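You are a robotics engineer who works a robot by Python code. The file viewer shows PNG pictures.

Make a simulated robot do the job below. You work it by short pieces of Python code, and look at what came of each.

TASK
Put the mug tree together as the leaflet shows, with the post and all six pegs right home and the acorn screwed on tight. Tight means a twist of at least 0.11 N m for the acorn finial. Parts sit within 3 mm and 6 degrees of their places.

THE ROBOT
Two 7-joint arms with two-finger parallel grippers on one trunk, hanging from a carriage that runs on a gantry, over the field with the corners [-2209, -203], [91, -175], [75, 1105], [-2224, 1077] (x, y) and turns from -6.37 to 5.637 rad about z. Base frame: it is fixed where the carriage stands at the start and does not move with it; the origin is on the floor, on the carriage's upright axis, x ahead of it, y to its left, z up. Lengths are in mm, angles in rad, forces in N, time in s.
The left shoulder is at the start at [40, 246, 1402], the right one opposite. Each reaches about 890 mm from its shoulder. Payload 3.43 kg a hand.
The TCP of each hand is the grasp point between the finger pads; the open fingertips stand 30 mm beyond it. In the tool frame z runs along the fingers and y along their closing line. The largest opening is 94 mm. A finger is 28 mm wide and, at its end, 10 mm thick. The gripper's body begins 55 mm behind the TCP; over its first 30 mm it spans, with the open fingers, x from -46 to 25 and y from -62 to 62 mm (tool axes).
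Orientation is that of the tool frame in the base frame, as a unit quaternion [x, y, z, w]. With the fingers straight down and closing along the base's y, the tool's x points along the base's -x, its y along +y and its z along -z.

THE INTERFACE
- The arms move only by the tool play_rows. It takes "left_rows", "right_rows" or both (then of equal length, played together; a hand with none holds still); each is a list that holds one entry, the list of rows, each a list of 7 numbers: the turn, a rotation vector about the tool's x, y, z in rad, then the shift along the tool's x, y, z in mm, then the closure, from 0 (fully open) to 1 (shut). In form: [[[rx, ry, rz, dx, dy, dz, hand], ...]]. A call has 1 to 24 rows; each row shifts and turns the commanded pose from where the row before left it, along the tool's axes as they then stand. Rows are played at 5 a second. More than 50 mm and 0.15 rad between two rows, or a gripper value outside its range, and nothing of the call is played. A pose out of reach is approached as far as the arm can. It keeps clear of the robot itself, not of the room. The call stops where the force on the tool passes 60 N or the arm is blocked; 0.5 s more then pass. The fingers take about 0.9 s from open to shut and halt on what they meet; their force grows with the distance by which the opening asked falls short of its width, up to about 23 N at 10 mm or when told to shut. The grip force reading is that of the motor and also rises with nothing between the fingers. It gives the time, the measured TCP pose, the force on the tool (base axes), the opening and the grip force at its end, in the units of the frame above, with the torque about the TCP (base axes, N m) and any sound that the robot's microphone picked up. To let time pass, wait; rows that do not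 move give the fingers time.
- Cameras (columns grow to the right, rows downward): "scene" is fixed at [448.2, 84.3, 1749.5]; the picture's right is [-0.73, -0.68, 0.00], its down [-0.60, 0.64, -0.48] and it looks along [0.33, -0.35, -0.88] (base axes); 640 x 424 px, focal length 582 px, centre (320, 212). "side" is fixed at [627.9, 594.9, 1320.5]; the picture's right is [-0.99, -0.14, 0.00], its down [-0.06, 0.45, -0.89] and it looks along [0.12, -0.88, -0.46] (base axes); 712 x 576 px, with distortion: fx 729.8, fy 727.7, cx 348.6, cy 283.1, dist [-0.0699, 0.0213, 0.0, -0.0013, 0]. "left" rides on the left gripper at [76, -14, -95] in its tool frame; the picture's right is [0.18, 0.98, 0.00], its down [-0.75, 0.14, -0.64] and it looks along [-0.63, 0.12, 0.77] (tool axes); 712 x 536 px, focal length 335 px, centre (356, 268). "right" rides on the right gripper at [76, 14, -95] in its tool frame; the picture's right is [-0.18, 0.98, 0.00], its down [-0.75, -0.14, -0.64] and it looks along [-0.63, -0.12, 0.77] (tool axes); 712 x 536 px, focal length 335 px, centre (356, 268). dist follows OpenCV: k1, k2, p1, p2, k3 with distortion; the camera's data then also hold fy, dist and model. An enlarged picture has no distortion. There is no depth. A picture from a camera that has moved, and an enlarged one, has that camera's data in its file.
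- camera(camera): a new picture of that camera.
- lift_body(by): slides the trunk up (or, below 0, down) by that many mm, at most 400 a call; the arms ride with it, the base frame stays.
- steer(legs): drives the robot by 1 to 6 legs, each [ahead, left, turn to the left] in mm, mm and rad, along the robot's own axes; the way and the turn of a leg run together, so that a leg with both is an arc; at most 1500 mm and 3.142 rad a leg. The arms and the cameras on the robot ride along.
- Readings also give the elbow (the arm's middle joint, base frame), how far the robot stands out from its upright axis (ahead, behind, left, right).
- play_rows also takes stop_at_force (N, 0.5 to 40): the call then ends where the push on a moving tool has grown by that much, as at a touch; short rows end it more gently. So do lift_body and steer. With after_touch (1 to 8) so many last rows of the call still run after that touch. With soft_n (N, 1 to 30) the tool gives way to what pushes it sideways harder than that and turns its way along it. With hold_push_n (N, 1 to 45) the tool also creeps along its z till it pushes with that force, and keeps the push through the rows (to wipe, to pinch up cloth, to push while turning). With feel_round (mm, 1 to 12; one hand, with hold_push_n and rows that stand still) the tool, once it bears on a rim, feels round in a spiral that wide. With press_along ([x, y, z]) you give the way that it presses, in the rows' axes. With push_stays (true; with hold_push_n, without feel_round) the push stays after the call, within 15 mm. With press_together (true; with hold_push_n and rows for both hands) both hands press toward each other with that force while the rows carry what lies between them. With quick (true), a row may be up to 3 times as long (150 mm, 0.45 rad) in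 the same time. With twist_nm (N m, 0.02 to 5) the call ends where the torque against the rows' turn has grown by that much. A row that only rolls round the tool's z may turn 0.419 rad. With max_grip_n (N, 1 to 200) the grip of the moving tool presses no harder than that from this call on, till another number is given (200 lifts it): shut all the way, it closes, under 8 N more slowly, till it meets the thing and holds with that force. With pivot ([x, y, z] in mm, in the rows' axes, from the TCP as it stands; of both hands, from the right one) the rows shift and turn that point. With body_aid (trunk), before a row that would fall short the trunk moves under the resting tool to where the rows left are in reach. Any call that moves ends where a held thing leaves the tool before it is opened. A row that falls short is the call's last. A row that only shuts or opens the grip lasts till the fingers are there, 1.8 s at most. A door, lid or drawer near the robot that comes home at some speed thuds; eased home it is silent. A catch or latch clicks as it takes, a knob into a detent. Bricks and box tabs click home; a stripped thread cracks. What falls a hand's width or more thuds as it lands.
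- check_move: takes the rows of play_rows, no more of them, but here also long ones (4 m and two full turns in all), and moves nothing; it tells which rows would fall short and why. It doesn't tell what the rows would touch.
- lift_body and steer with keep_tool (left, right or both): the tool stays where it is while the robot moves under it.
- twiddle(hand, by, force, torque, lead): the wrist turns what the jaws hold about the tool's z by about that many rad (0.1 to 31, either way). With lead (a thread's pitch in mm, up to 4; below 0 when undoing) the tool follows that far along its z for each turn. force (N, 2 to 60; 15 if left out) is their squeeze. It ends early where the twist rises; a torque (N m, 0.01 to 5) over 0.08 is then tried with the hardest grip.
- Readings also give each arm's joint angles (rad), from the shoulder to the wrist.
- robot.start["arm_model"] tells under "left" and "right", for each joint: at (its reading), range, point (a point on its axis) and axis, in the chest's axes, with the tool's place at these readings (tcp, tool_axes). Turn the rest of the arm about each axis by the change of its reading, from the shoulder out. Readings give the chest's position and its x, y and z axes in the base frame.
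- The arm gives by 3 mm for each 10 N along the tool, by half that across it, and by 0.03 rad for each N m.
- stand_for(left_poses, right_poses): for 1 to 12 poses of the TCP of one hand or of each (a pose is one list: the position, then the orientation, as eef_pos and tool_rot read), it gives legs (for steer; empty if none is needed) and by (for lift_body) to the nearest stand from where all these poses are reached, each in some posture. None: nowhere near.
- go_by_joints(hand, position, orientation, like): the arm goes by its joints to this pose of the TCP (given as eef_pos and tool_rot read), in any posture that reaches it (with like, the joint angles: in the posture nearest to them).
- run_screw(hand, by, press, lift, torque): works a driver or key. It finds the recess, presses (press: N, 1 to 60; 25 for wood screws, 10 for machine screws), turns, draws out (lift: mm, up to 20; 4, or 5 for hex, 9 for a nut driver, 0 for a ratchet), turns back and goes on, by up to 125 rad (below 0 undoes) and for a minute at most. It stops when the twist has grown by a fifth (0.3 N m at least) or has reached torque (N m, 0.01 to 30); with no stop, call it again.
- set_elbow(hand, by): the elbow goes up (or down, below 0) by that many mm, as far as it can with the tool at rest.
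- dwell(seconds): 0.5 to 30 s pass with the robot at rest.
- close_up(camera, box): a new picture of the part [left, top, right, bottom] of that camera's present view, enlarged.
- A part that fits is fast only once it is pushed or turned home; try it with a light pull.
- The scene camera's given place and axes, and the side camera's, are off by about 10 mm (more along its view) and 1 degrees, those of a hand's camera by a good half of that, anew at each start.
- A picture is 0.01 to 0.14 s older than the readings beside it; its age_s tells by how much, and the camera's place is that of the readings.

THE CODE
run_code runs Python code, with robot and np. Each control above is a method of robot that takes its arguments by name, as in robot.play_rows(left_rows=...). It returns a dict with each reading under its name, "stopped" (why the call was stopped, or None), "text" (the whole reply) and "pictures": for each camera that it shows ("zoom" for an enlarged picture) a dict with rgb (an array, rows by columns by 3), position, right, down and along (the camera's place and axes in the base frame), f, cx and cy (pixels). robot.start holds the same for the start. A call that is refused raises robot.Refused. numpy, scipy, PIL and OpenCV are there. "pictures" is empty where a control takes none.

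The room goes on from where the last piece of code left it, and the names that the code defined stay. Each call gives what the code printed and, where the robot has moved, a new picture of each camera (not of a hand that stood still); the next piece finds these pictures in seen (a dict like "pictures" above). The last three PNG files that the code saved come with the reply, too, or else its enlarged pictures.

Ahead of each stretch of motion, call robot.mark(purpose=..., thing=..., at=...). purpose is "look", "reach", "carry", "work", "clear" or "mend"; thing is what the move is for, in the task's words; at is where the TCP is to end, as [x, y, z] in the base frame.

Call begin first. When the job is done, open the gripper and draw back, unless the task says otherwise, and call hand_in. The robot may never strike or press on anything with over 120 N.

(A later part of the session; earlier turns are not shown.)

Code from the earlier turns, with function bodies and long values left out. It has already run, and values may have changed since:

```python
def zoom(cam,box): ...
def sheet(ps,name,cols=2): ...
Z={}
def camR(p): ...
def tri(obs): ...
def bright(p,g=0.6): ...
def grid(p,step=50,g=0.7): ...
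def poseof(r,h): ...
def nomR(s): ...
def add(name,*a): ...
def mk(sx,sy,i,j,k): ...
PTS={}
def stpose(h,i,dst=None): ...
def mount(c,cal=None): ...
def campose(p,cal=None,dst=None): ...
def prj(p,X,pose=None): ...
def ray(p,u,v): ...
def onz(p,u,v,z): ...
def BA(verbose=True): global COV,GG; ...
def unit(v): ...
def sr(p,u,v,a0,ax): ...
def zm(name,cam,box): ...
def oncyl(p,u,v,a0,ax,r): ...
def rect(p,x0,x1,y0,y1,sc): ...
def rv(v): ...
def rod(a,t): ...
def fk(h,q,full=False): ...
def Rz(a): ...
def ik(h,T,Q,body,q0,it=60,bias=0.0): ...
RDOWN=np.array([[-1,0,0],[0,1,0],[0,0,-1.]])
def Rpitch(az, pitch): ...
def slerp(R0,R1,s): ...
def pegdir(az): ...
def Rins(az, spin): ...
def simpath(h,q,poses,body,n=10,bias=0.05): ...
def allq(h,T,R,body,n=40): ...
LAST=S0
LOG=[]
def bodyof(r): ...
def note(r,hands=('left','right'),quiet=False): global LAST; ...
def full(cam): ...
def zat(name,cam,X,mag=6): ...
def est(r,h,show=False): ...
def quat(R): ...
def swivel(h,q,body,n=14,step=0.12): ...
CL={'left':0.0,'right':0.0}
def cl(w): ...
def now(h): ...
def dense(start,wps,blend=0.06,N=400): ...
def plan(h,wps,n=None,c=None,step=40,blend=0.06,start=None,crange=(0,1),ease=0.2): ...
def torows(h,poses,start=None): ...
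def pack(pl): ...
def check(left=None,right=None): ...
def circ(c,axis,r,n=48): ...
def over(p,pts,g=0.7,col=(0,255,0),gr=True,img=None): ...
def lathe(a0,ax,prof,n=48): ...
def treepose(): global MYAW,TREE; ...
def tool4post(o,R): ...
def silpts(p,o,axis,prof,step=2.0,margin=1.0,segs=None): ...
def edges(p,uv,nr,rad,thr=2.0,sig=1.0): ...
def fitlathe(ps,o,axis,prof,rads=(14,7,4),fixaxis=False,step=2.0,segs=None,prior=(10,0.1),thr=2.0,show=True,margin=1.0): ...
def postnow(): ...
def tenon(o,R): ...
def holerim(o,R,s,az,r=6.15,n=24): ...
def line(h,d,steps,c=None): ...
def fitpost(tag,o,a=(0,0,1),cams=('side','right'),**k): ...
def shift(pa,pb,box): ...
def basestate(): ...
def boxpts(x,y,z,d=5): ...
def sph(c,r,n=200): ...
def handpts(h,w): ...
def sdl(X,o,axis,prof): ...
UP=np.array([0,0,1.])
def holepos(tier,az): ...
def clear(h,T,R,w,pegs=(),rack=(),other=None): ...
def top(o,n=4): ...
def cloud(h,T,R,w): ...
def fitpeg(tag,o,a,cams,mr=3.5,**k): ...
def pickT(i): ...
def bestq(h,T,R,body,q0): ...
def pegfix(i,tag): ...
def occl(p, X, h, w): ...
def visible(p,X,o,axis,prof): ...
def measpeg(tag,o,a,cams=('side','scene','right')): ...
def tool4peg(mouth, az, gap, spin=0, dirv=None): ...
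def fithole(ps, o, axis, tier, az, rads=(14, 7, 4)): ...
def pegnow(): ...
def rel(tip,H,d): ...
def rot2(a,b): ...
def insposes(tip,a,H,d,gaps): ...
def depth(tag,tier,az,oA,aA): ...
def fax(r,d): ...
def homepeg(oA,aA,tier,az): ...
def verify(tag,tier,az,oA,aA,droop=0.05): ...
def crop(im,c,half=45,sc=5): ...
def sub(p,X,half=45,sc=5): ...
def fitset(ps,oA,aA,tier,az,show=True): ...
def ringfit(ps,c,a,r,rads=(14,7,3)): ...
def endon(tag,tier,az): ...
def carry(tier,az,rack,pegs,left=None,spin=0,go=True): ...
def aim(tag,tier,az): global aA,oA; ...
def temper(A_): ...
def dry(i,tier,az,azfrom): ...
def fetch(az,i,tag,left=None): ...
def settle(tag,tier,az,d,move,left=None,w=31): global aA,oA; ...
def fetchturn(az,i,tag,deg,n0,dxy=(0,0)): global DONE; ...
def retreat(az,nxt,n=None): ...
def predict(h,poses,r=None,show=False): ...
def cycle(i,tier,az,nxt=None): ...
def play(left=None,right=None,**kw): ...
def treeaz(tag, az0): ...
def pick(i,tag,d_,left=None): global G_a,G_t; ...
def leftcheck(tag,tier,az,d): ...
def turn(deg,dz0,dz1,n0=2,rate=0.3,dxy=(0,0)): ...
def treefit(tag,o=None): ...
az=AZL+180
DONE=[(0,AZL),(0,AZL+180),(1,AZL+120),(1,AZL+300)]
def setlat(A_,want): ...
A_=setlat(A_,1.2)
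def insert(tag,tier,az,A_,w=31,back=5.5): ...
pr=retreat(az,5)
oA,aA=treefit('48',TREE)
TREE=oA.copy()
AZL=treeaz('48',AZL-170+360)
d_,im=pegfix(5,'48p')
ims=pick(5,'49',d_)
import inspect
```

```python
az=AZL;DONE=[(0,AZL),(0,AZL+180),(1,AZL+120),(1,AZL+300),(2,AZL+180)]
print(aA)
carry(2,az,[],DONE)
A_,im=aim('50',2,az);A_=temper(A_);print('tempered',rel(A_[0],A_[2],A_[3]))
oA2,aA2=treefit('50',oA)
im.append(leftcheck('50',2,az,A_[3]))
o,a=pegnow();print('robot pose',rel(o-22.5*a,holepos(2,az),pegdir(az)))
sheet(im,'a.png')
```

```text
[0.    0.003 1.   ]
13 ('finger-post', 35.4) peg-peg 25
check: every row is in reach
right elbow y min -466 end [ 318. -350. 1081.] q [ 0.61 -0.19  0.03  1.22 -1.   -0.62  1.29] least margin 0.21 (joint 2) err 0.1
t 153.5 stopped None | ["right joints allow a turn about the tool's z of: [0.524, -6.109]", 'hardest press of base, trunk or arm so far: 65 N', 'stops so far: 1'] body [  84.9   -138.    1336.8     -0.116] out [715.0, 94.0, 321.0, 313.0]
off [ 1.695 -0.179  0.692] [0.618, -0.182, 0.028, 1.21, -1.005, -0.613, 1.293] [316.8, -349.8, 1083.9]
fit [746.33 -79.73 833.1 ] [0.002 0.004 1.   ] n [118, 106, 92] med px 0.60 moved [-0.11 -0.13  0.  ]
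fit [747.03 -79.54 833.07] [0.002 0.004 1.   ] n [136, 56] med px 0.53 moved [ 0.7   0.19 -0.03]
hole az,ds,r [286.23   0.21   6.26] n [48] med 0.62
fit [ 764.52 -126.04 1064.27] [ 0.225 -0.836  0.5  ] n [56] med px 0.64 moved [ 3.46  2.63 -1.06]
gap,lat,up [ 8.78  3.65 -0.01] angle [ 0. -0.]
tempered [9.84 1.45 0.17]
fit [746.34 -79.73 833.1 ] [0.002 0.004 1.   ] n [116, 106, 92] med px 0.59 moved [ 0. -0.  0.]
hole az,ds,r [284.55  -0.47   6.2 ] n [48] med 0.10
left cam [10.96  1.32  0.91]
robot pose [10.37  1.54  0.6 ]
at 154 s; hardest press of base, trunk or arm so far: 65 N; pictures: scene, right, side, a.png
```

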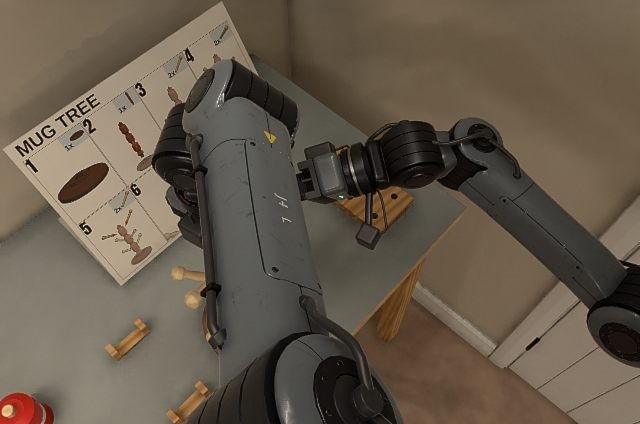

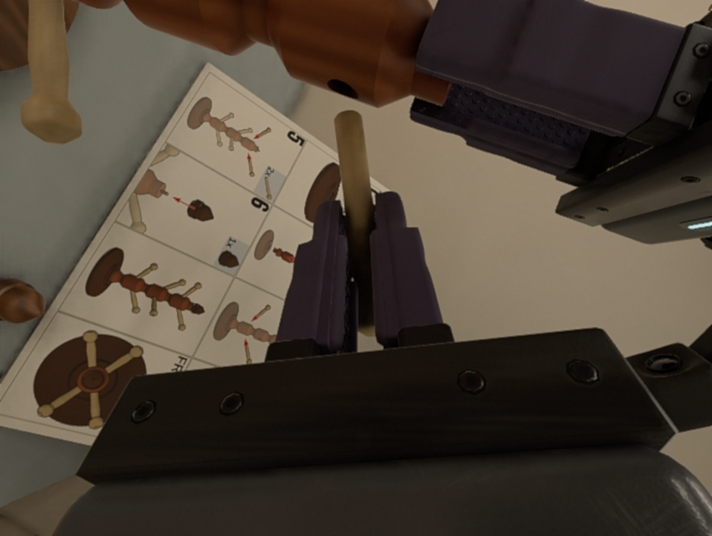

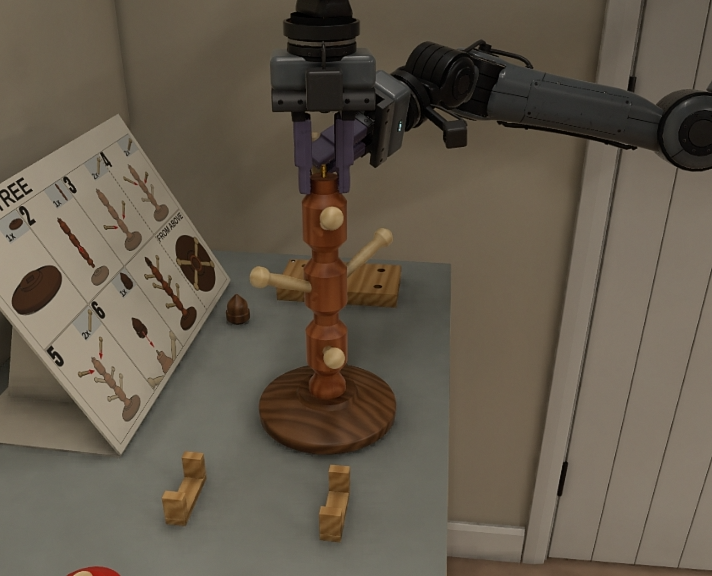

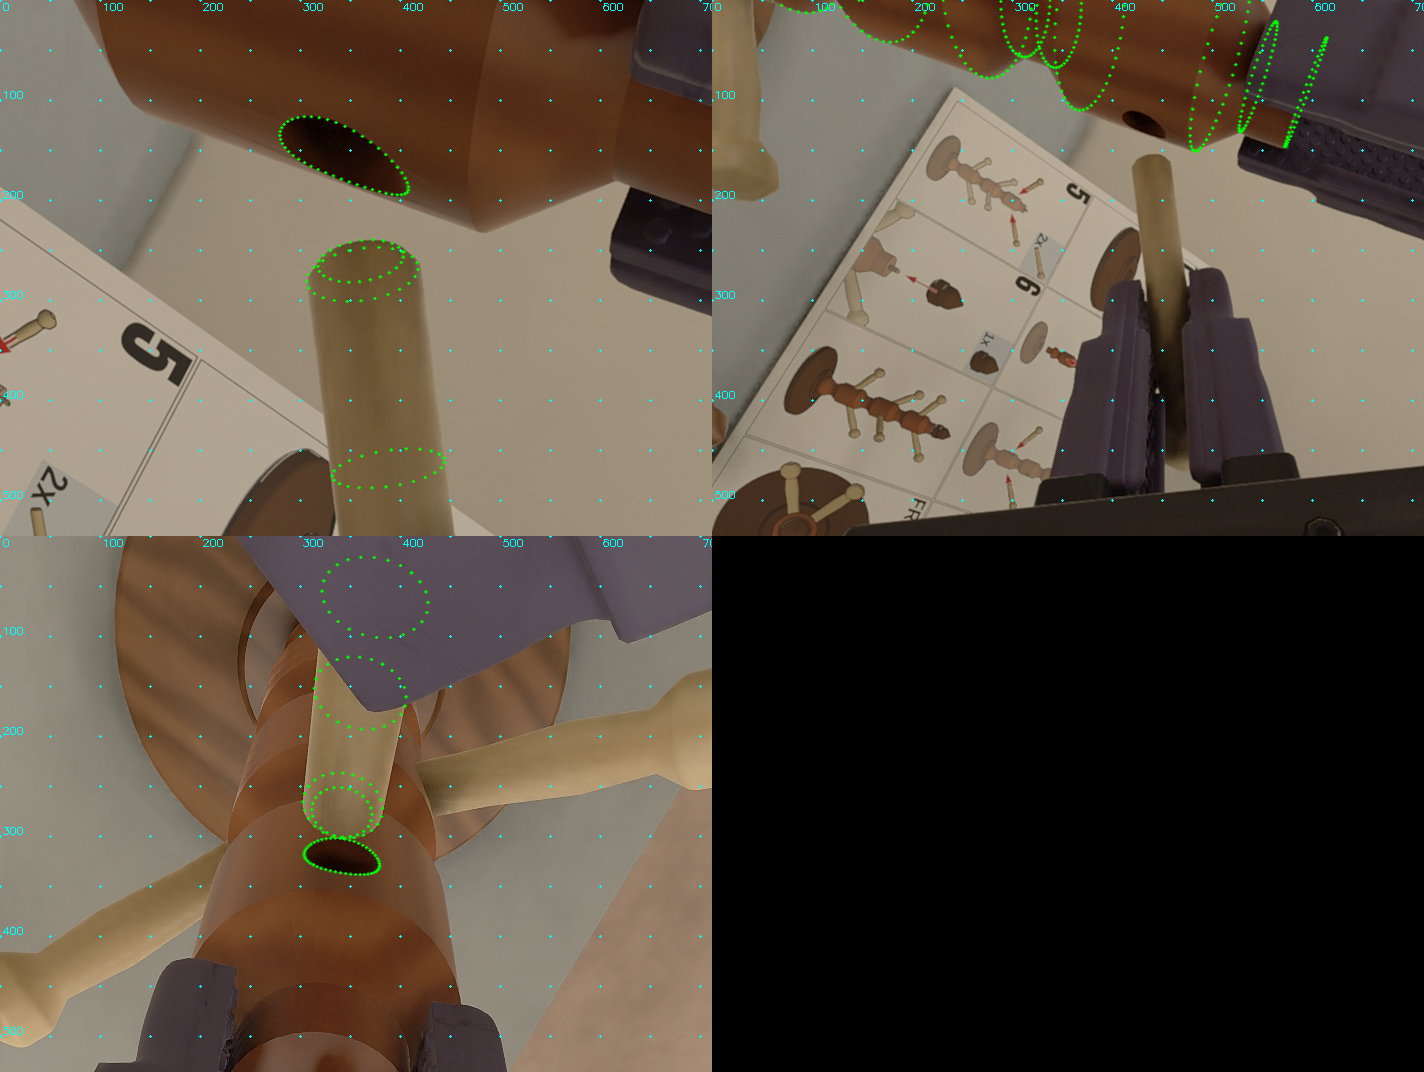

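```python
A_=(A_[0],A_[1],A_[2],pegdir(AZL+0.3));A_=setlat(A_,1.4)
tip,a2,HR,d=A_
pr=insposes(tip,a2,HR,d,[7,4,1,-3,-7,-11,-15,-18,-21,-24,-26.5,-26.5,-26.5])
assert 'every row' in check(None,pr)['text']
robot.mark(purpose='work',thing='peg',at=pr[8][0].tolist())
r=play(right=pr,stop_at_force=14,quiet=True);dep=depth('51',2,az,oA,aA);F=fax(r,d);print('press',F,r['right_ft_force'],r['left_ft_force'],dep)
```

```text
used [9.86 1.4  0.2 ]
check: every row is in reach
right elbow y min -351 end [ 307. -337. 1074.] q [ 0.57 -0.22 -0.02  1.22 -0.92 -0.61  1.24] least margin 0.18 (joint 2) err 0.0
t 156.3 stopped None | ["right joints allow a turn about the tool's z of: [0.349, -6.109]", 'hardest press of base, trunk or arm so far: 65 N', 'stops so far: 1'] body [  85.3   -138.4   1336.8     -0.116] out [715.0, 94.0, 322.0, 315.0]
press 9.07 [2.7, -6.6, 4.9] [-3.6, 3.6, 6.2] [-19.01  -1.52   0.89]
at 156 s; hardest press of base, trunk or arm so far: 65 N; pictures: scene, right, side, 617_zoom.png
```

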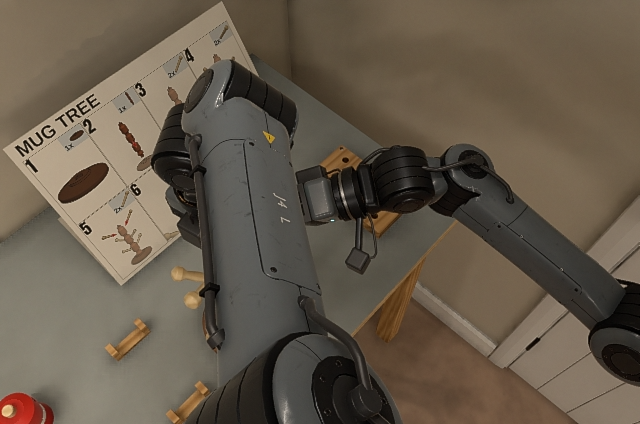

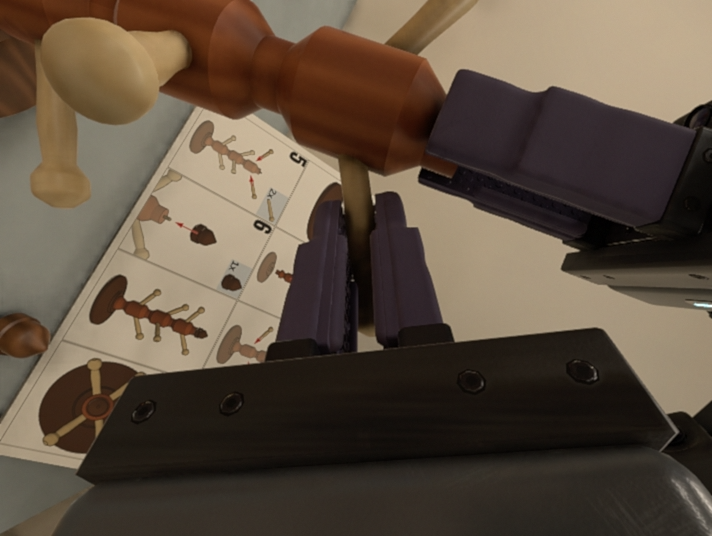

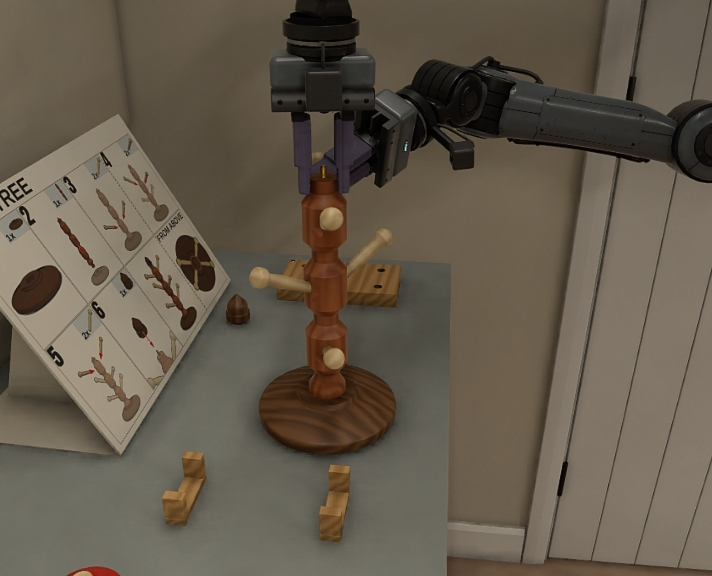

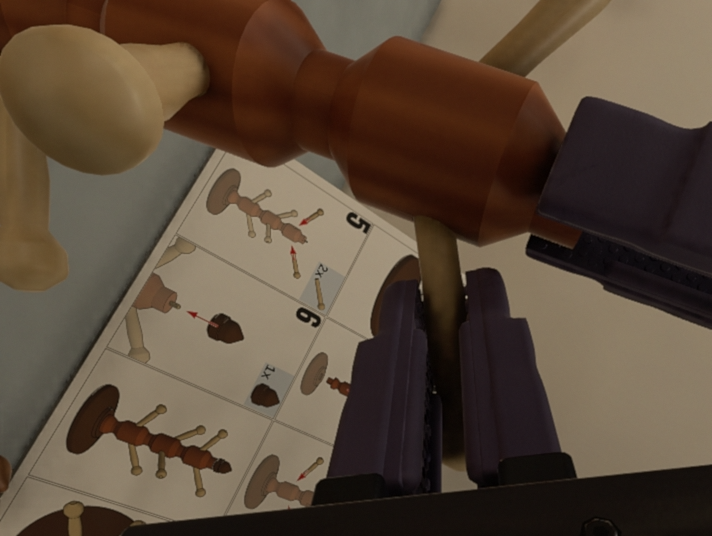

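```python
im=settle('52',2,az,d,4.8,w=29);DONE.append((2,AZL));sheet([im],'a.png')
```

```text
right elbow y min -340 end [ 307. -340. 1074.] q [ 0.57 -0.22  0.01  1.22 -0.95 -0.58  1.26] least margin 0.19 (joint 2) err 0.0
t 157.9 stopped None | ["right joints allow a turn about the tool's z of: [0.349, -6.109]", 'hardest press of base, trunk or arm so far: 65 N', 'stops so far: 1'] body [  84.9   -138.    1336.8     -0.116] out [714.0, 94.0, 320.0, 314.0]
28.8 [0.2, 0.2, 0.5] [-1.6, -0.5, 5.1]
fit [746.36 -79.99 833.1 ] [0.003 0.007 1.   ] n [118, 106, 49] med px 0.52 moved [ 0.02 -0.26 -0.  ]
peg vs home: out 1.97 mm, up at mouth -0.44 mm, angle -3.26 deg n 181 med 0.48
at 158 s; hardest press of base, trunk or arm so far: 65 N; pictures: scene, right, side, a.png
```

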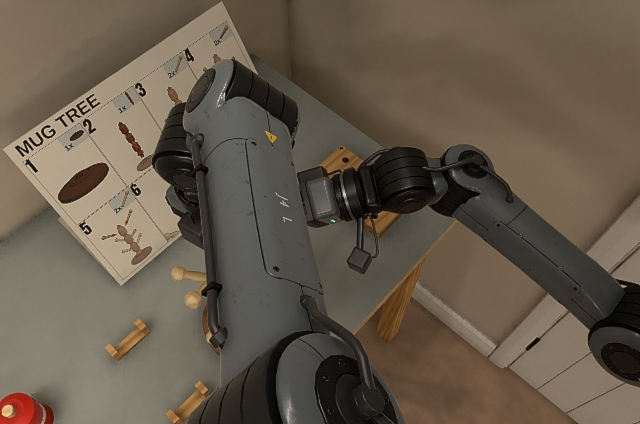

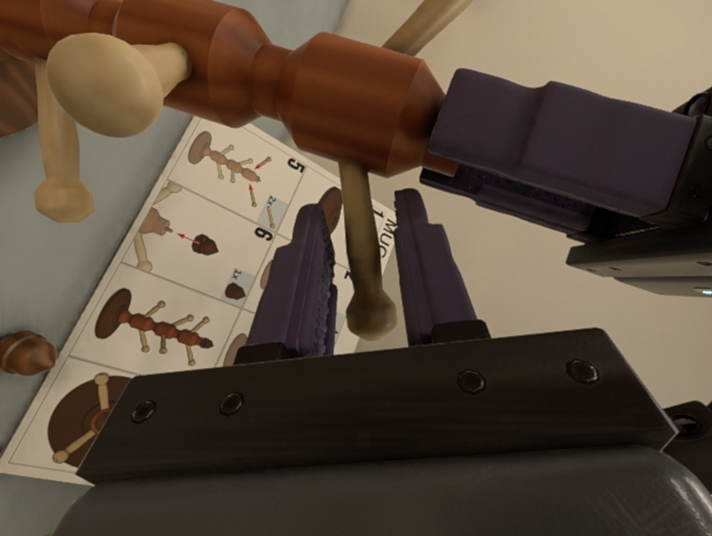

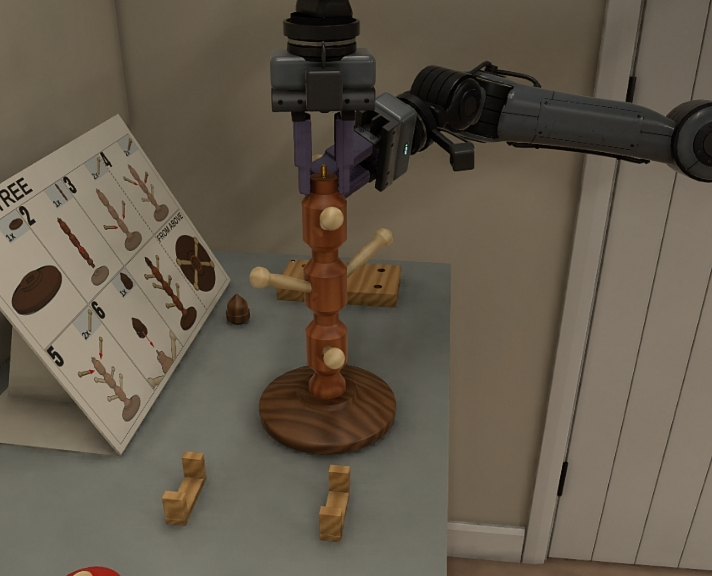

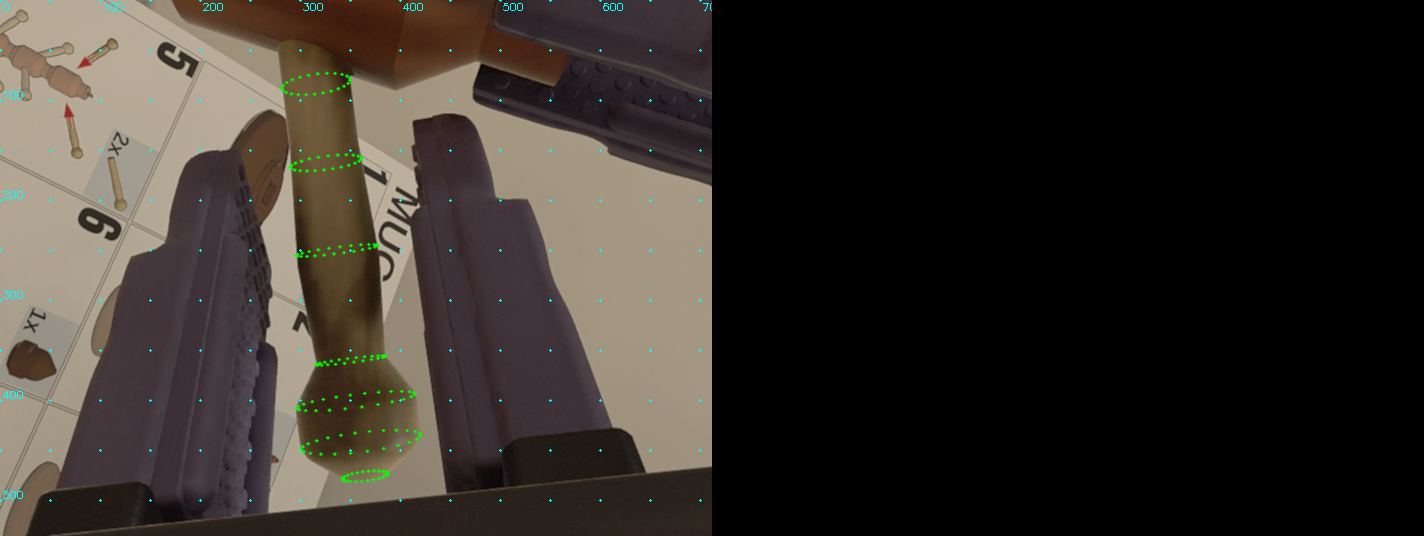

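```python
print(PTS['acorn'])
AC=np.r_[PTS['acorn'][:2],799.3]
ps=[zat('s53_ac','side',AC+[0,0,20],10),zat('r53_ac','right',AC+[0,0,20],5)]
try:
    ps.append(zat('c53_ac','scene',AC+[0,0,20],8))
except Exception as e: print(e)
ps.append(zat('l53_stud','left',oA+[0,0,262],4));ps.append(zat('s53_stud','side',oA+[0,0,262],10))
ps.append(zm('r53_leaf','right',[110,180,270,300]))
sheet([over(p,[]) for p in ps],'a.png')
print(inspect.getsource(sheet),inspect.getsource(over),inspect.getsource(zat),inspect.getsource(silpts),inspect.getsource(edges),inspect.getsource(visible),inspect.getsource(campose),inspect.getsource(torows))
```

```text
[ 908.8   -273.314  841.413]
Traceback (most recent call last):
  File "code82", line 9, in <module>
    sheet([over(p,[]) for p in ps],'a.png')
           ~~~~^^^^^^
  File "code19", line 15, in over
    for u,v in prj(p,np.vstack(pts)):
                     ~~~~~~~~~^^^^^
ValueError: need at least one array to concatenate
at 158 s; hardest press of base, trunk or arm so far: 65 N; pictures: 631_zoom.png, 632_zoom.png, 633_zoom.png
```

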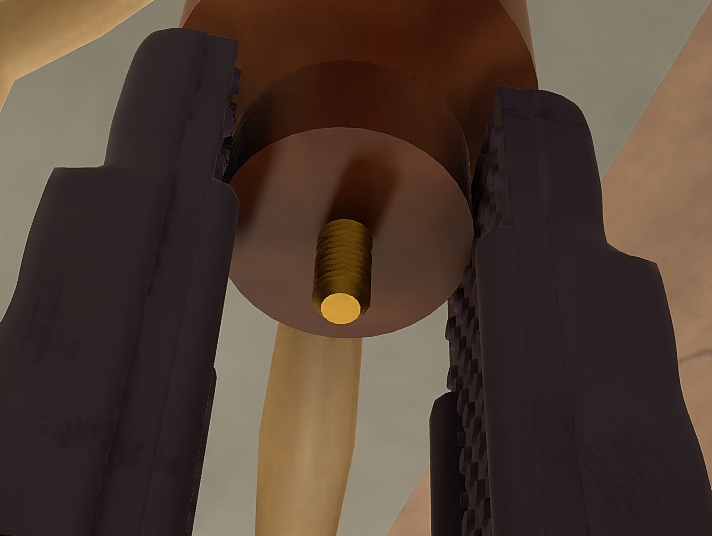

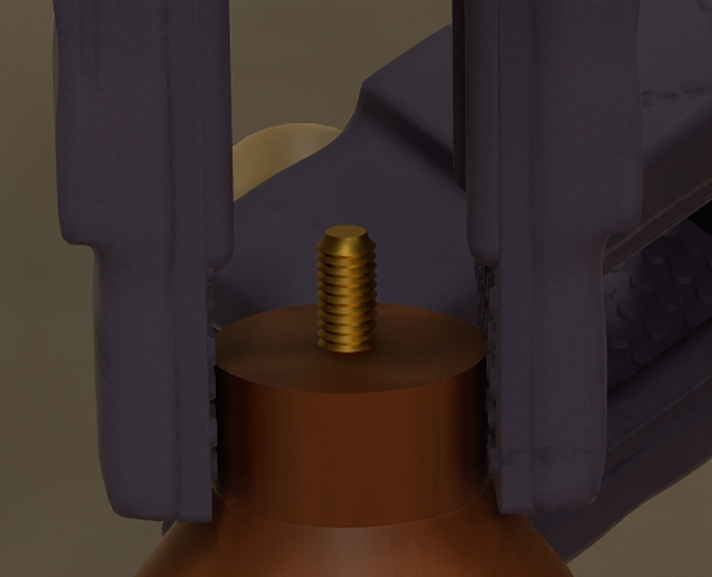

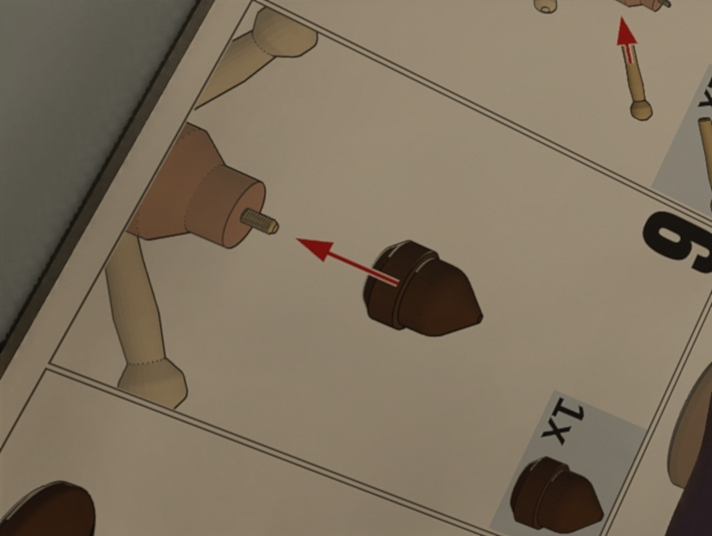

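```python
ACP=[(0,13),(4,17),(15,17),(17,14.5),(24,14.5),(32,11),(42,1.5)]
sheet([over(Z[k],lathe(AC,UP,ACP,24)) for k in ['s53_ac','r53_ac']],'a.png')
```

```text
at 158 s; hardest press of base, trunk or arm so far: 65 N; pictures: a.png
```

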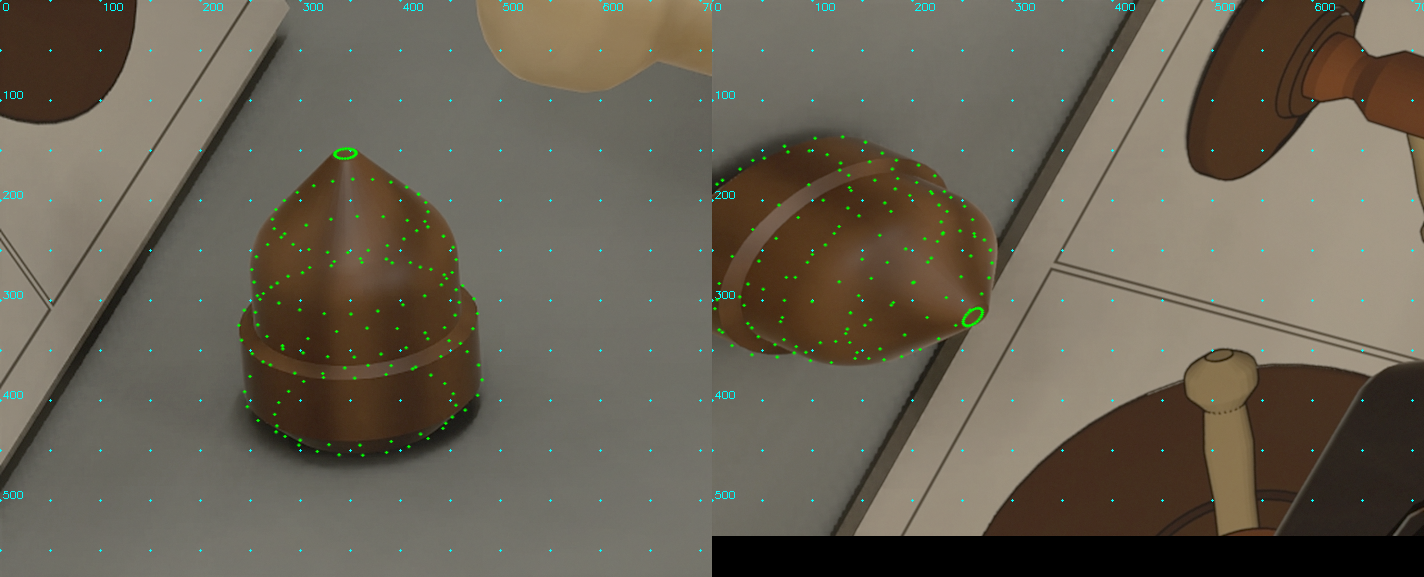

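```python
ACP=[(0,12.5),(6,17),(16,17),(16.05,14.6),(24,14.7),(32.5,11.2),(42,1.5)]
q0=np.array(LAST['right_joint angles'])
TA=AC+[0,0,34];TS=oA+[0,0,256.3+34]
for yb in (-138,-170):
  for th in (0.3,0.45,0.6,0.75):
    for z in (1150,1200,1250):
        b=np.array([86,yb,z,th]);m,q=bestq('right',TA,RDOWN,b,[0.8,0,0,0.6,0,0.9,0.3])
        if m is not None and m>0.05:
            e=ik('right',TA,RDOWN,b,q)[2][3];print('pick',yb,th,z,m,q,np.round(e))
    for z in (1400,1470,1540):
        b=np.array([86,yb,z,th]);m,q=bestq('right',TS,Rz(0.4)@RDOWN,b,[0.8,0,0,1,0,1.2,0.3])
        if m is not None and m>0.05:
            e=ik('right',TS,Rz(0.4)@RDOWN,b,q)[2][3];print('   stud',yb,th,z,m,q,np.round(e))
print(robot.stand_for(right_poses=[list(map(float,np.r_[TA,quat(RDOWN)]))])['text'])
```

```text
pick -138 0.45 1150 0.405 [ 1.13  0.34  0.16  0.44 -0.24 -1.6   0.31] [ 551. -318. 1044.]
   stud -138 0.45 1470 0.087 [ 0.65 -0.01 -0.02  1.27  0.   -1.92  0.07] [ 434. -238. 1219.]
   stud -138 0.45 1540 0.296 [ 0.77  0.02  0.2   0.87 -1.17 -1.71  1.06] [ 466. -241. 1318.]
   stud -138 0.6 1540 0.188 [ 0.48  0.07  0.13  1.33  0.   -1.82  0.05] [ 425. -237. 1255.]
pick -138 0.75 1150 0.134 [ 0.69  0.51  0.53  1.04  0.   -1.87  0.03] [ 555. -283.  945.]
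pick -138 0.75 1200 0.375 [ 0.89  0.52  0.31  0.6   1.09 -1.63 -0.94] [ 582. -253. 1042.]
pick -138 0.75 1250 0.528 [ 0.75  0.65  0.49  0.56 -0.87 -1.48  0.83] [ 576. -315. 1078.]
   stud -170 0.3 1400 0.069 [ 0.88 -0.17 -0.14  1.04 -0.   -1.94  0.12] [ 444. -253. 1213.]
   stud -170 0.3 1470 0.301 [ 1.08 -0.1  -0.02  0.5  -1.17 -1.61  1.16] [ 485. -268. 1338.]
   stud -170 0.3 1540 0.331 [ 1.07 -0.07 -0.26  0.37 -0.93 -1.33  1.  ] [ 484. -271. 1403.]
pick -170 0.45 1150 0.357 [ 1.17  0.28  0.12  0.39  0.   -1.58  0.15] [ 551. -326. 1052.]
   stud -170 0.45 1470 0.121 [ 0.7  -0.04 -0.05  1.19  0.   -1.89  0.12] [ 440. -255. 1231.]
   stud -170 0.45 1540 0.379 [ 0.82  0.02  0.08  0.77 -1.09 -1.63  1.07] [ 476. -264. 1333.]
pick -170 0.6 1150 0.395 [ 1.13  0.36  0.13  0.43  0.96 -1.61 -0.74] [ 574. -283. 1044.]
pick -170 0.6 1200 0.459 [ 0.98  0.48  0.28  0.49 -0.68 -1.55  0.73] [ 568. -338. 1061.]
pick -170 0.6 1250 0.469 [ 0.92  0.39  0.28  0.5   0.   -1.48  0.12] [ 554. -315. 1086.]
pick -170 0.75 1150 0.139 [ 0.72  0.48  0.49  1.03  0.   -1.87  0.08] [ 556. -301.  947.]
pick -170 0.75 1200 0.388 [ 0.85  0.62  0.53  0.59 -1.08 -1.62  1.03] [ 585. -329. 1044.]
   stud -170 0.75 1540 0.157 [ 0.41  0.11  0.24  1.43  0.   -1.85  0.08] [ 431. -245. 1244.]
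legs: [[9.6, -20.6, 0.0], [0.0, 0.0, 1.047]]
by: -300.0
at 158 s; hardest press of base, trunk or arm so far: 65 N; pictures: scene, side
```

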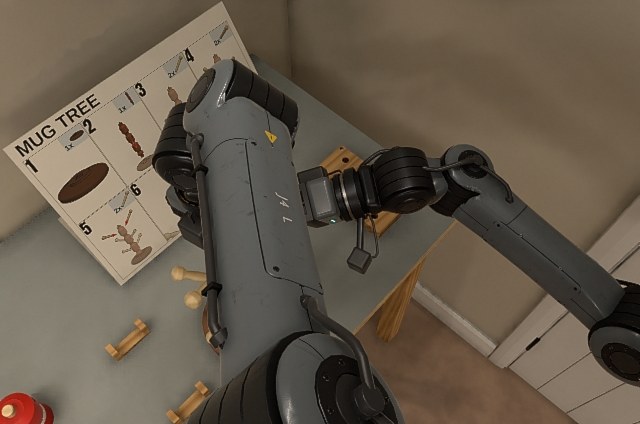

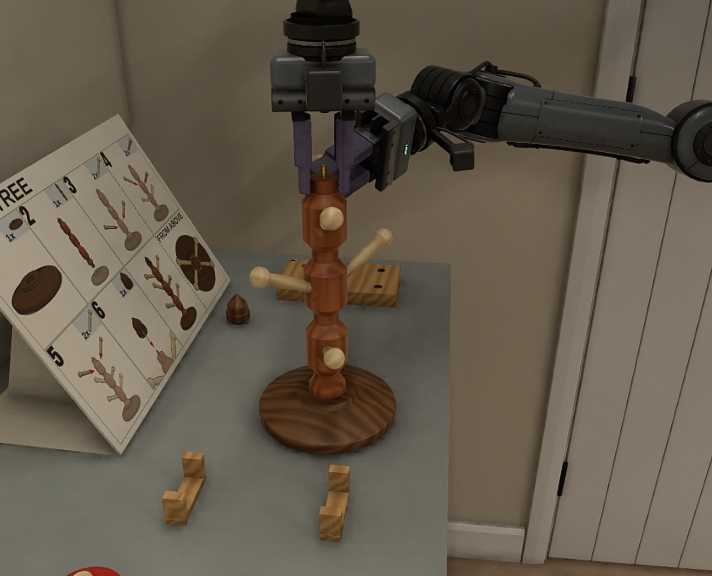

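```python
TREE=oA.copy()
T,Q=now('right');d=pegdir(AZL);lat=unit(np.cross(UP,d))
P1=np.array([785,-285,1045.]);R1=Rpitch(5,68)
pr=plan('right',[(T-50*lat+10*d,Q),(T-52*lat+[14,-62,8],slerp(Q,R1,0.15)),(P1,R1)],step=38,blend=0.05,c=cl(56),crange=(0.55,1))
Tl,Ql=now('left')
PL=Tl+[-25,25,78];RL=rod(np.array([0,1.,0]),-0.15)@Ql
nl=len(pr)-3
pl=[(Tl,Ql,cl(42))]*3
c0=CL['left'];CL['left']=cl(42);pl+=plan('left',[(Tl+[0,0,40],Ql),(PL,RL)],n=min(nl,8),blend=0.1);CL['left']=c0
print(len(pr),len(pl))
predict('left',pl);E,Qs=predict('right',pr)
for i,(t,R,c) in enumerate(pr):
    tl,Rl,_=pl[min(i,len(pl)-1)]
    print(i,np.round(t),top(clear('right',t,R,94*(1-c),pegs=DONE,other=cloud('left',tl,Rl,42)),2),top(clear('left',tl,Rl,42,pegs=DONE),1))
check(pl,pr)
b0=bodyof(LAST);b1=np.array([84,-150,b0[2],0.56]);q=Qs[-1]
for s in np.linspace(0,1,21)[1:]:
    q,e,P=ik('right',P1,R1,b0+(b1-b0)*s,q)
print('after steer',np.round(q,2),np.round(P[3]),e)
b2=b1.copy();b2[2]=1230
q=simpath('right',q,[('pre',TA+[0,0,45],Rpitch(0,90)),('grasp',TA,Rpitch(0,90))],b2,bias=0)
b3=b2.copy();b3[2]=1540
q=simpath('right',q,[('over',TS+[0,0,22],Rpitch(10,90)),('down',TS,Rpitch(10,90))],b3,n=20,bias=0)
```

```text
14 11
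left elbow y min 54 end [ 456.  132. 1488.] q [ 2.1   0.27 -2.2   1.29 -1.17  0.48 -1.8 ] least margin 0.22 (joint 3) err 0.0
right elbow y min -412 end [ 408. -405. 1203.] q [ 1.08 -0.02 -0.41  0.77 -1.11 -1.21  1.24] least margin 0.19 (joint 2) err 0.1
0 [ 738. -147. 1069.] [('finger-peg2@284', 6.3), ('finger-post', 9.3)] [('finger-post', 4.7)]
1 [ 719. -157. 1071.] [('finger-peg2@284', 12.1), ('finger-other', 16.9)] [('finger-post', 4.7)]
2 [ 707. -180. 1074.] [('finger-peg2@284', 21.3), ('finger-other', 40.1)] [('finger-post', 4.7)]
3 [ 711. -207. 1075.] [('finger-peg2@284', 29.1), ('finger-peg1@584', 63.3)] [('finger-post', 5.8)]
4 [ 718. -223. 1073.] [('finger-peg2@284', 35.6), ('finger-peg1@584', 75.8)] [('finger-post', 7.8)]
5 [ 726. -231. 1070.] [('finger-peg2@284', 39.2), ('finger-peg1@584', 79.4)] [('finger-post', 19.2)]
6 [ 735. -239. 1066.] [('finger-peg2@284', 45.5), ('finger-peg1@584', 83.7)] [('finger-post', 30.6)]
7 [ 743. -247. 1063.] [('finger-peg2@284', 53.6), ('finger-peg1@584', 89.9)] [('finger-post', 40.9)]
8 [ 752. -254. 1059.] [('finger-peg2@284', 60.5), ('body-peg2@284', 91.5)] [('finger-post', 51.0)]
9 [ 760. -262. 1056.] [('finger-peg2@284', 66.6), ('body-peg2@284', 86.7)] [('finger-post', 61.1)]
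10 [ 768. -270. 1052.] [('finger-peg2@284', 74.0), ('body-peg2@284', 82.9)] [('finger-post', 66.1)]
11 [ 777. -277. 1049.] [('finger-peg2@284', 79.2), ('body-peg2@284', 80.7)] [('finger-post', 66.1)]
12 [ 782. -282. 1046.] [('body-peg2@284', 80.1), ('finger-peg2@284', 80.2)] [('finger-post', 66.1)]
13 [ 785. -285. 1045.] [('finger-peg2@284', 79.0), ('body-peg2@284', 80.1)] [('finger-post', 66.1)]
check: every row is in reach
after steer [ 0.7  -0.07  0.99  1.66 -1.39 -2.01  0.81] [ 446. -216. 1088.] 0.0029591634728734126
right pre err 0.0/0.1 [ 1.09  0.5   0.2   0.37 -0.72 -1.5   0.75] elb [ 571. -333. 1120.] wr [ 909. -273. 1068.]
right grasp err 0.0/0.0 [ 1.09  0.48  0.13  0.24 -0.48 -1.37  0.54] elb [ 570. -325. 1120.] wr [ 909. -273. 1023.]
right over err 0.0/0.0 [ 0.75 -0.04  0.53  0.99 -1.35 -1.96  1.34] elb [ 463. -205. 1311.] wr [ 746.  -80. 1335.]
right down err 0.0/0.0 [ 0.73  0.03  0.41  0.94 -1.33 -1.83  1.39] elb [ 470. -224. 1307.] wr [ 746.  -80. 1313.]
at 158 s; hardest press of base, trunk or arm so far: 65 N; pictures: scene, side
```

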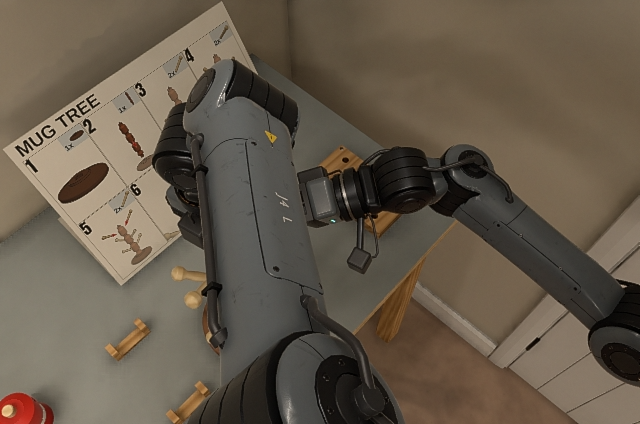

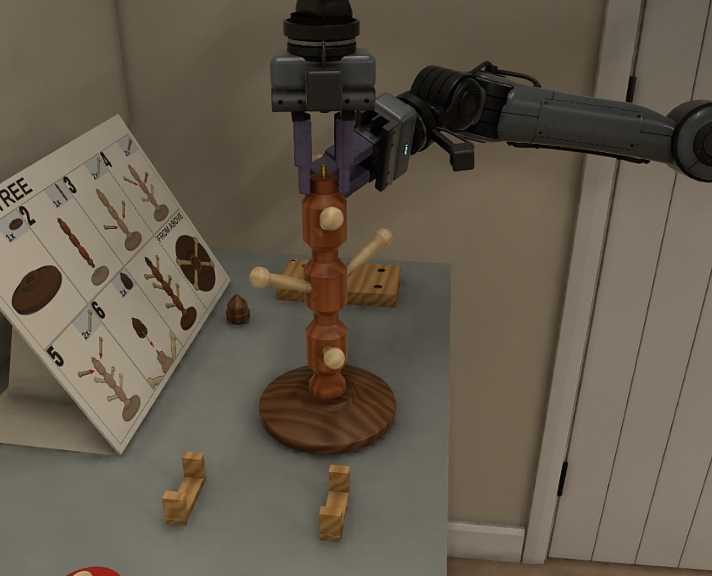

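```python
for P1,pit,yb,th,zb in [((835,-310,1035),42,-150,0.6,1195),((835,-320,1035),35,-165,0.58,1185),((845,-300,1040),30,-165,0.54,1170)]:
    P1=np.array(P1,float);R1=Rpitch(5,pit);print('---',P1,pit,yb,th,zb)
    pr=plan('right',[(T-50*lat+10*d,Q),(T-50*lat+[18,-66,4],slerp(Q,R1,0.2)),(P1,R1)],step=38,blend=0.05,c=cl(56),crange=(0.55,1))
    E,Qs=predict('right',pr)
    b1=np.array([84,yb,b0[2],th]);q=Qs[-1]
    for s in np.linspace(0,1,21)[1:]:
        q,e,P=ik('right',P1,R1,b0+(b1-b0)*s,q)
    print('after steer',np.round(q,2),np.round(P[3]),e)
    b2=b1.copy();b2[2]=zb
    q=simpath('right',q,[('pre',TA+[0,0,45],Rpitch(0,90)),('grasp',TA,Rpitch(0,90))],b2,bias=0,n=20)
    b3=b2.copy();b3[2]=1545
    q=simpath('right',q,[('over',TS+[0,0,20],Rpitch(10,90)),('down',TS,Rpitch(10,90))],b3,n=20,bias=0)
for r in LOG[:12]: print(r['time_s'],r['robot x, y, heading'],np.round(bodyof(r),3))
```

```text
--- [ 835. -310. 1035.] 42 -150 0.6 1195
right elbow y min -448 end [ 361. -448. 1132.] q [ 0.85  0.14 -0.59  1.09 -0.41 -0.9   0.79] least margin 0.19 (joint 2) err 0.0
after steer [ 0.02  0.65  0.36  1.81 -0.77 -1.05  1.19] [ 405. -489. 1075.] 0.0017975533407465914
right pre err 0.0/0.0 [ 1.09  0.55  0.3   0.43 -0.96 -1.61  0.95] elb [ 580. -333. 1089.] wr [ 909. -273. 1068.]
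right grasp err 0.0/0.0 [ 1.05  0.55  0.22  0.38 -0.82 -1.48  0.83] elb [ 576. -333. 1078.] wr [ 909. -273. 1023.]
right over err 0.0/0.0 [ 0.75 -0.04  0.62  1.   -1.44 -2.01  1.39] elb [ 465. -195. 1313.] wr [ 746.  -80. 1333.]
right down err 0.0/0.0 [ 0.72  0.04  0.49  0.94 -1.43 -1.87  1.45] elb [ 473. -215. 1309.] wr [ 746.  -80. 1313.]
--- [ 835. -320. 1035.] 35 -165 0.58 1185
right elbow y min -455 end [ 342. -455. 1112.] q [ 0.77  0.17 -0.58  1.17 -0.25 -0.81  0.68] least margin 0.19 (joint 2) err 0.1
after steer [-0.06  0.7   0.24  1.85 -0.4  -0.97  1.04] [ 387. -529. 1082.] 0.002223176967393727
right pre err 0.0/0.1 [ 1.09  0.49  0.31  0.48 -0.86 -1.66  0.87] elb [ 575. -338. 1076.] wr [ 909. -273. 1068.]
right grasp err 0.0/0.0 [ 1.06  0.49  0.22  0.41 -0.74 -1.52  0.78] elb [ 572. -339. 1068.] wr [ 909. -273. 1023.]
right over err 0.0/0.0 [ 0.72 -0.02  0.45  1.02 -1.22 -1.89  1.28] elb [ 461. -222. 1308.] wr [ 746.  -80. 1333.]
right down err 0.0/0.0 [ 0.7   0.04  0.36  0.97 -1.2  -1.79  1.3 ] elb [ 466. -236. 1305.] wr [ 746.  -80. 1313.]
--- [ 845. -300. 1040.] 30 -165 0.54 1170
right elbow y min -441 end [ 343. -441. 1109.] q [ 0.76  0.13 -0.62  1.14 -0.11 -0.73  0.6 ] least margin 0.19 (joint 2) err 0.0
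after steer [ 0.03  0.71  0.04  1.81 -0.14 -0.93  0.89] [ 392. -525. 1081.] 0.002559857305164401
right pre err 0.0/0.0 [ 1.1   0.42  0.3   0.53 -0.68 -1.71  0.71] elb [ 566. -334. 1059.] wr [ 909. -273. 1068.]
right grasp err 0.0/0.0 [ 1.08  0.43  0.22  0.44 -0.6  -1.57  0.65] elb [ 564. -337. 1054.] wr [ 909. -273. 1023.]
right over err 0.0/0.0 [ 0.68 -0.02  0.3   1.08 -0.9  -1.83  1.03] elb [ 448. -237. 1299.] wr [ 746.  -80. 1333.]
right down err 0.0/0.0 [ 0.67  0.01  0.25  1.03 -0.89 -1.75  1.04] elb [ 451. -246. 1297.] wr [ 746.  -80. 1313.]
1.4 [80.7, 60.7, 0.008] [  82.      60.8   1401.1      0.001]
4.8 [81.1, 60.9, 0.008] [  82.3     61.    1401.2      0.001]
6.0 [81.1, 60.9, 0.008] [  82.3     60.8   1401.6      0.001]
7.2 [81.1, 60.9, 0.008] [  81.2     60.7   1400.2      0.001]
8.6 [81.1, 60.9, 0.008] [  81.8     61.4   1402.1      0.001]
11.5 [81.1, 60.9, 0.008] [  81.4     61.4   1211.9      0.001]
14.3 [81.1, 60.9, 0.008] [  81.5     61.8   1211.8      0.001]
18.5 [81.1, 60.9, 0.008] [  81.3     61.5   1212.1      0.001]
20.4 [82.5, -118.8, -0.003] [  81.9   -118.6   1212.4     -0.001]
24.2 [82.5, -119.1, -0.003] [  82.    -118.6   1212.4     -0.001]
26.0 [82.5, -119.1, -0.003] [  82.4   -118.4   1212.4     -0.001]
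28.1 [82.4, -119.2, -0.003] [  81.8   -118.7   1212.3     -0.001]
at 158 s; hardest press of base, trunk or arm so far: 65 N; pictures: none, as the robot has not moved
```

```python
for P1,pit,yaw in [((845,-285,1080),42,5),((845,-280,1080),46,5),((850,-275,1080),42,-5),((855,-275,1080),36,-10),((850,-275,1080),42,15)]:
    yb,th,zb=-163,0.55,1175
    P1=np.array(P1,float);R1=Rpitch(yaw,pit);print('---',P1,pit,yaw)
    pr=plan('right',[(T-50*lat+10*d,Q),(T-50*lat+[18,-70,6],slerp(Q,R1,0.2)),(P1,R1)],step=38,blend=0.05,c=cl(56),crange=(0.55,1))
    E,Qs=predict('right',pr)
    b1=np.array([84,yb,b0[2],th]);q=Qs[-1];ey=[]
    for s in np.linspace(0,1,21)[1:]:
        q,e,P=ik('right',P1,R1,b0+(b1-b0)*s,q);ey.append(P[3][1])
    print('after steer',np.round(q,2),np.round(P[3]),round(min(ey)))
    b2=b1.copy();b2[2]=zb
    q=simpath('right',q,[('pre',TA+[0,0,40],Rpitch(0,90)),('grasp',TA,Rpitch(0,90))],b2,bias=0,n=20)
    b3=b2.copy();b3[2]=1545
    q=simpath('right',q,[('over',TS+[0,0,20],Rpitch(10,90)),('down',TS,Rpitch(10,90))],b3,n=20,bias=0)
```

```text
--- [ 845. -285. 1080.] 42 5
right elbow y min -435 end [ 380. -435. 1156.] q [ 0.93  0.09 -0.6   1.07 -0.47 -0.96  0.86] least margin 0.19 (joint 2) err 0.0
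after steer [ 0.28  0.55  0.27  1.77 -0.87 -1.22  1.17] [ 434. -453. 1071.] -464
right pre err 0.0/0.0 [ 1.13  0.46  0.27  0.45 -0.79 -1.65  0.81] elb [ 571. -338. 1073.] wr [ 909. -273. 1063.]
right grasp err 0.0/0.0 [ 1.1   0.46  0.2   0.39 -0.68 -1.53  0.73] elb [ 569. -339. 1066.] wr [ 909. -273. 1023.]
right over err 0.0/0.0 [ 0.72 -0.02  0.38  1.01 -1.15 -1.85  1.23] elb [ 459. -229. 1309.] wr [ 746.  -80. 1333.]
right down err 0.0/0.0 [ 0.71  0.03  0.3   0.96 -1.13 -1.76  1.25] elb [ 464. -242. 1307.] wr [ 746.  -80. 1313.]
--- [ 845. -280. 1080.] 46 5
right elbow y min -427 end [ 390. -426. 1171.] q [ 0.98  0.06 -0.58  0.99 -0.56 -1.    0.91] least margin 0.19 (joint 2) err 0.0
after steer [ 0.37  0.48  0.32  1.71 -1.06 -1.3   1.24] [ 448. -422. 1072.] -449
right pre err 0.0/0.0 [ 1.14  0.47  0.25  0.43 -0.81 -1.63  0.84] elb [ 573. -339. 1078.] wr [ 909. -273. 1063.]
right grasp err 0.0/0.0 [ 1.11  0.47  0.18  0.37 -0.69 -1.52  0.74] elb [ 570. -339. 1070.] wr [ 909. -273. 1023.]
right over err 0.0/0.0 [ 0.74 -0.01  0.39  0.97 -1.23 -1.86  1.3 ] elb [ 464. -228. 1314.] wr [ 746.  -80. 1333.]
right down err 0.0/0.0 [ 0.72  0.04  0.3   0.93 -1.19 -1.75  1.31] elb [ 469. -242. 1312.] wr [ 746.  -80. 1313.]
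--- [ 850. -275. 1080.] 42 -5
right elbow y min -426 end [ 389. -421. 1168.] q [ 0.98  0.06 -0.72  1.02 -0.32 -1.05  0.97] least margin 0.19 (joint 2) err 0.0
after steer [ 0.3   0.57  0.11  1.76 -0.55 -1.36  1.13] [ 441. -452. 1076.] -460
right pre err 0.0/0.0 [ 1.06  0.42  0.32  0.58 -0.62 -1.71  0.65] elb [ 563. -330. 1051.] wr [ 909. -273. 1063.]
right grasp err 0.0/0.0 [ 1.04  0.43  0.25  0.49 -0.56 -1.59  0.61] elb [ 562. -334. 1047.] wr [ 909. -273. 1023.]
right over err 0.0/0.0 [ 0.64 -0.02  0.28  1.14 -0.78 -1.83  0.92] elb [ 442. -236. 1292.] wr [ 746.  -80. 1333.]
right down err 0.0/0.0 [ 0.63  0.01  0.24  1.09 -0.77 -1.77  0.94] elb [ 444. -244. 1290.] wr [ 746.  -80. 1313.]
--- [ 855. -275. 1080.] 36 -10
right elbow y min -429 end [ 386. -421. 1163.] q [ 0.97  0.07 -0.85  1.03 -0.07 -1.03  0.94] least margin 0.19 (joint 2) err 0.0
after steer [ 0.28  0.73 -0.13  1.78 -0.12 -1.33  1.06] [ 449. -488. 1099.] -488
right pre err 0.0/0.0 [ 1.02  0.39  0.32  0.66 -0.44 -1.74  0.49] elb [ 557. -325. 1037.] wr [ 909. -273. 1063.]
right grasp err 0.0/0.0 [ 1.    0.4   0.27  0.57 -0.41 -1.63  0.47] elb [ 556. -328. 1034.] wr [ 909. -273. 1023.]
right over err 0.0/0.0 [ 0.6  -0.01  0.2   1.19 -0.51 -1.82  0.71] elb [ 435. -242. 1284.] wr [ 746.  -80. 1333.]
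right down err 0.0/0.0 [ 0.59  0.01  0.18  1.15 -0.5  -1.76  0.72] elb [ 435. -247. 1282.] wr [ 746.  -80. 1313.]
--- [ 850. -275. 1080.] 42 15
right elbow y min -430 end [ 385. -430. 1163.] q [ 0.95  0.07 -0.51  0.99 -0.6  -0.85  0.75] least margin 0.19 (joint 2) err 0.1
after steer [ 0.3   0.61  0.27  1.71 -1.02 -1.04  1.2 ] [ 446. -465. 1085.] -465
right pre err 0.0/0.0 [ 1.17  0.48  0.21  0.37 -0.85 -1.6   0.88] elb [ 576. -342. 1088.] wr [ 909. -273. 1063.]
right grasp err 0.0/0.0 [ 1.14  0.48  0.15  0.32 -0.72 -1.49  0.77] elb [ 573. -340. 1078.] wr [ 909. -273. 1023.]
right over err 0.0/0.0 [ 0.79  0.01  0.42  0.87 -1.42 -1.86  1.48] elb [ 478. -228. 1328.] wr [ 746.  -80. 1333.]
right down err 0.0/0.0 [ 0.77  0.07  0.27  0.84 -1.34 -1.72  1.47] elb [ 482. -245. 1324.] wr [ 746.  -80. 1313.]
at 158 s; hardest press of base, trunk or arm so far: 65 N; pictures: none, as the robot has not moved
```

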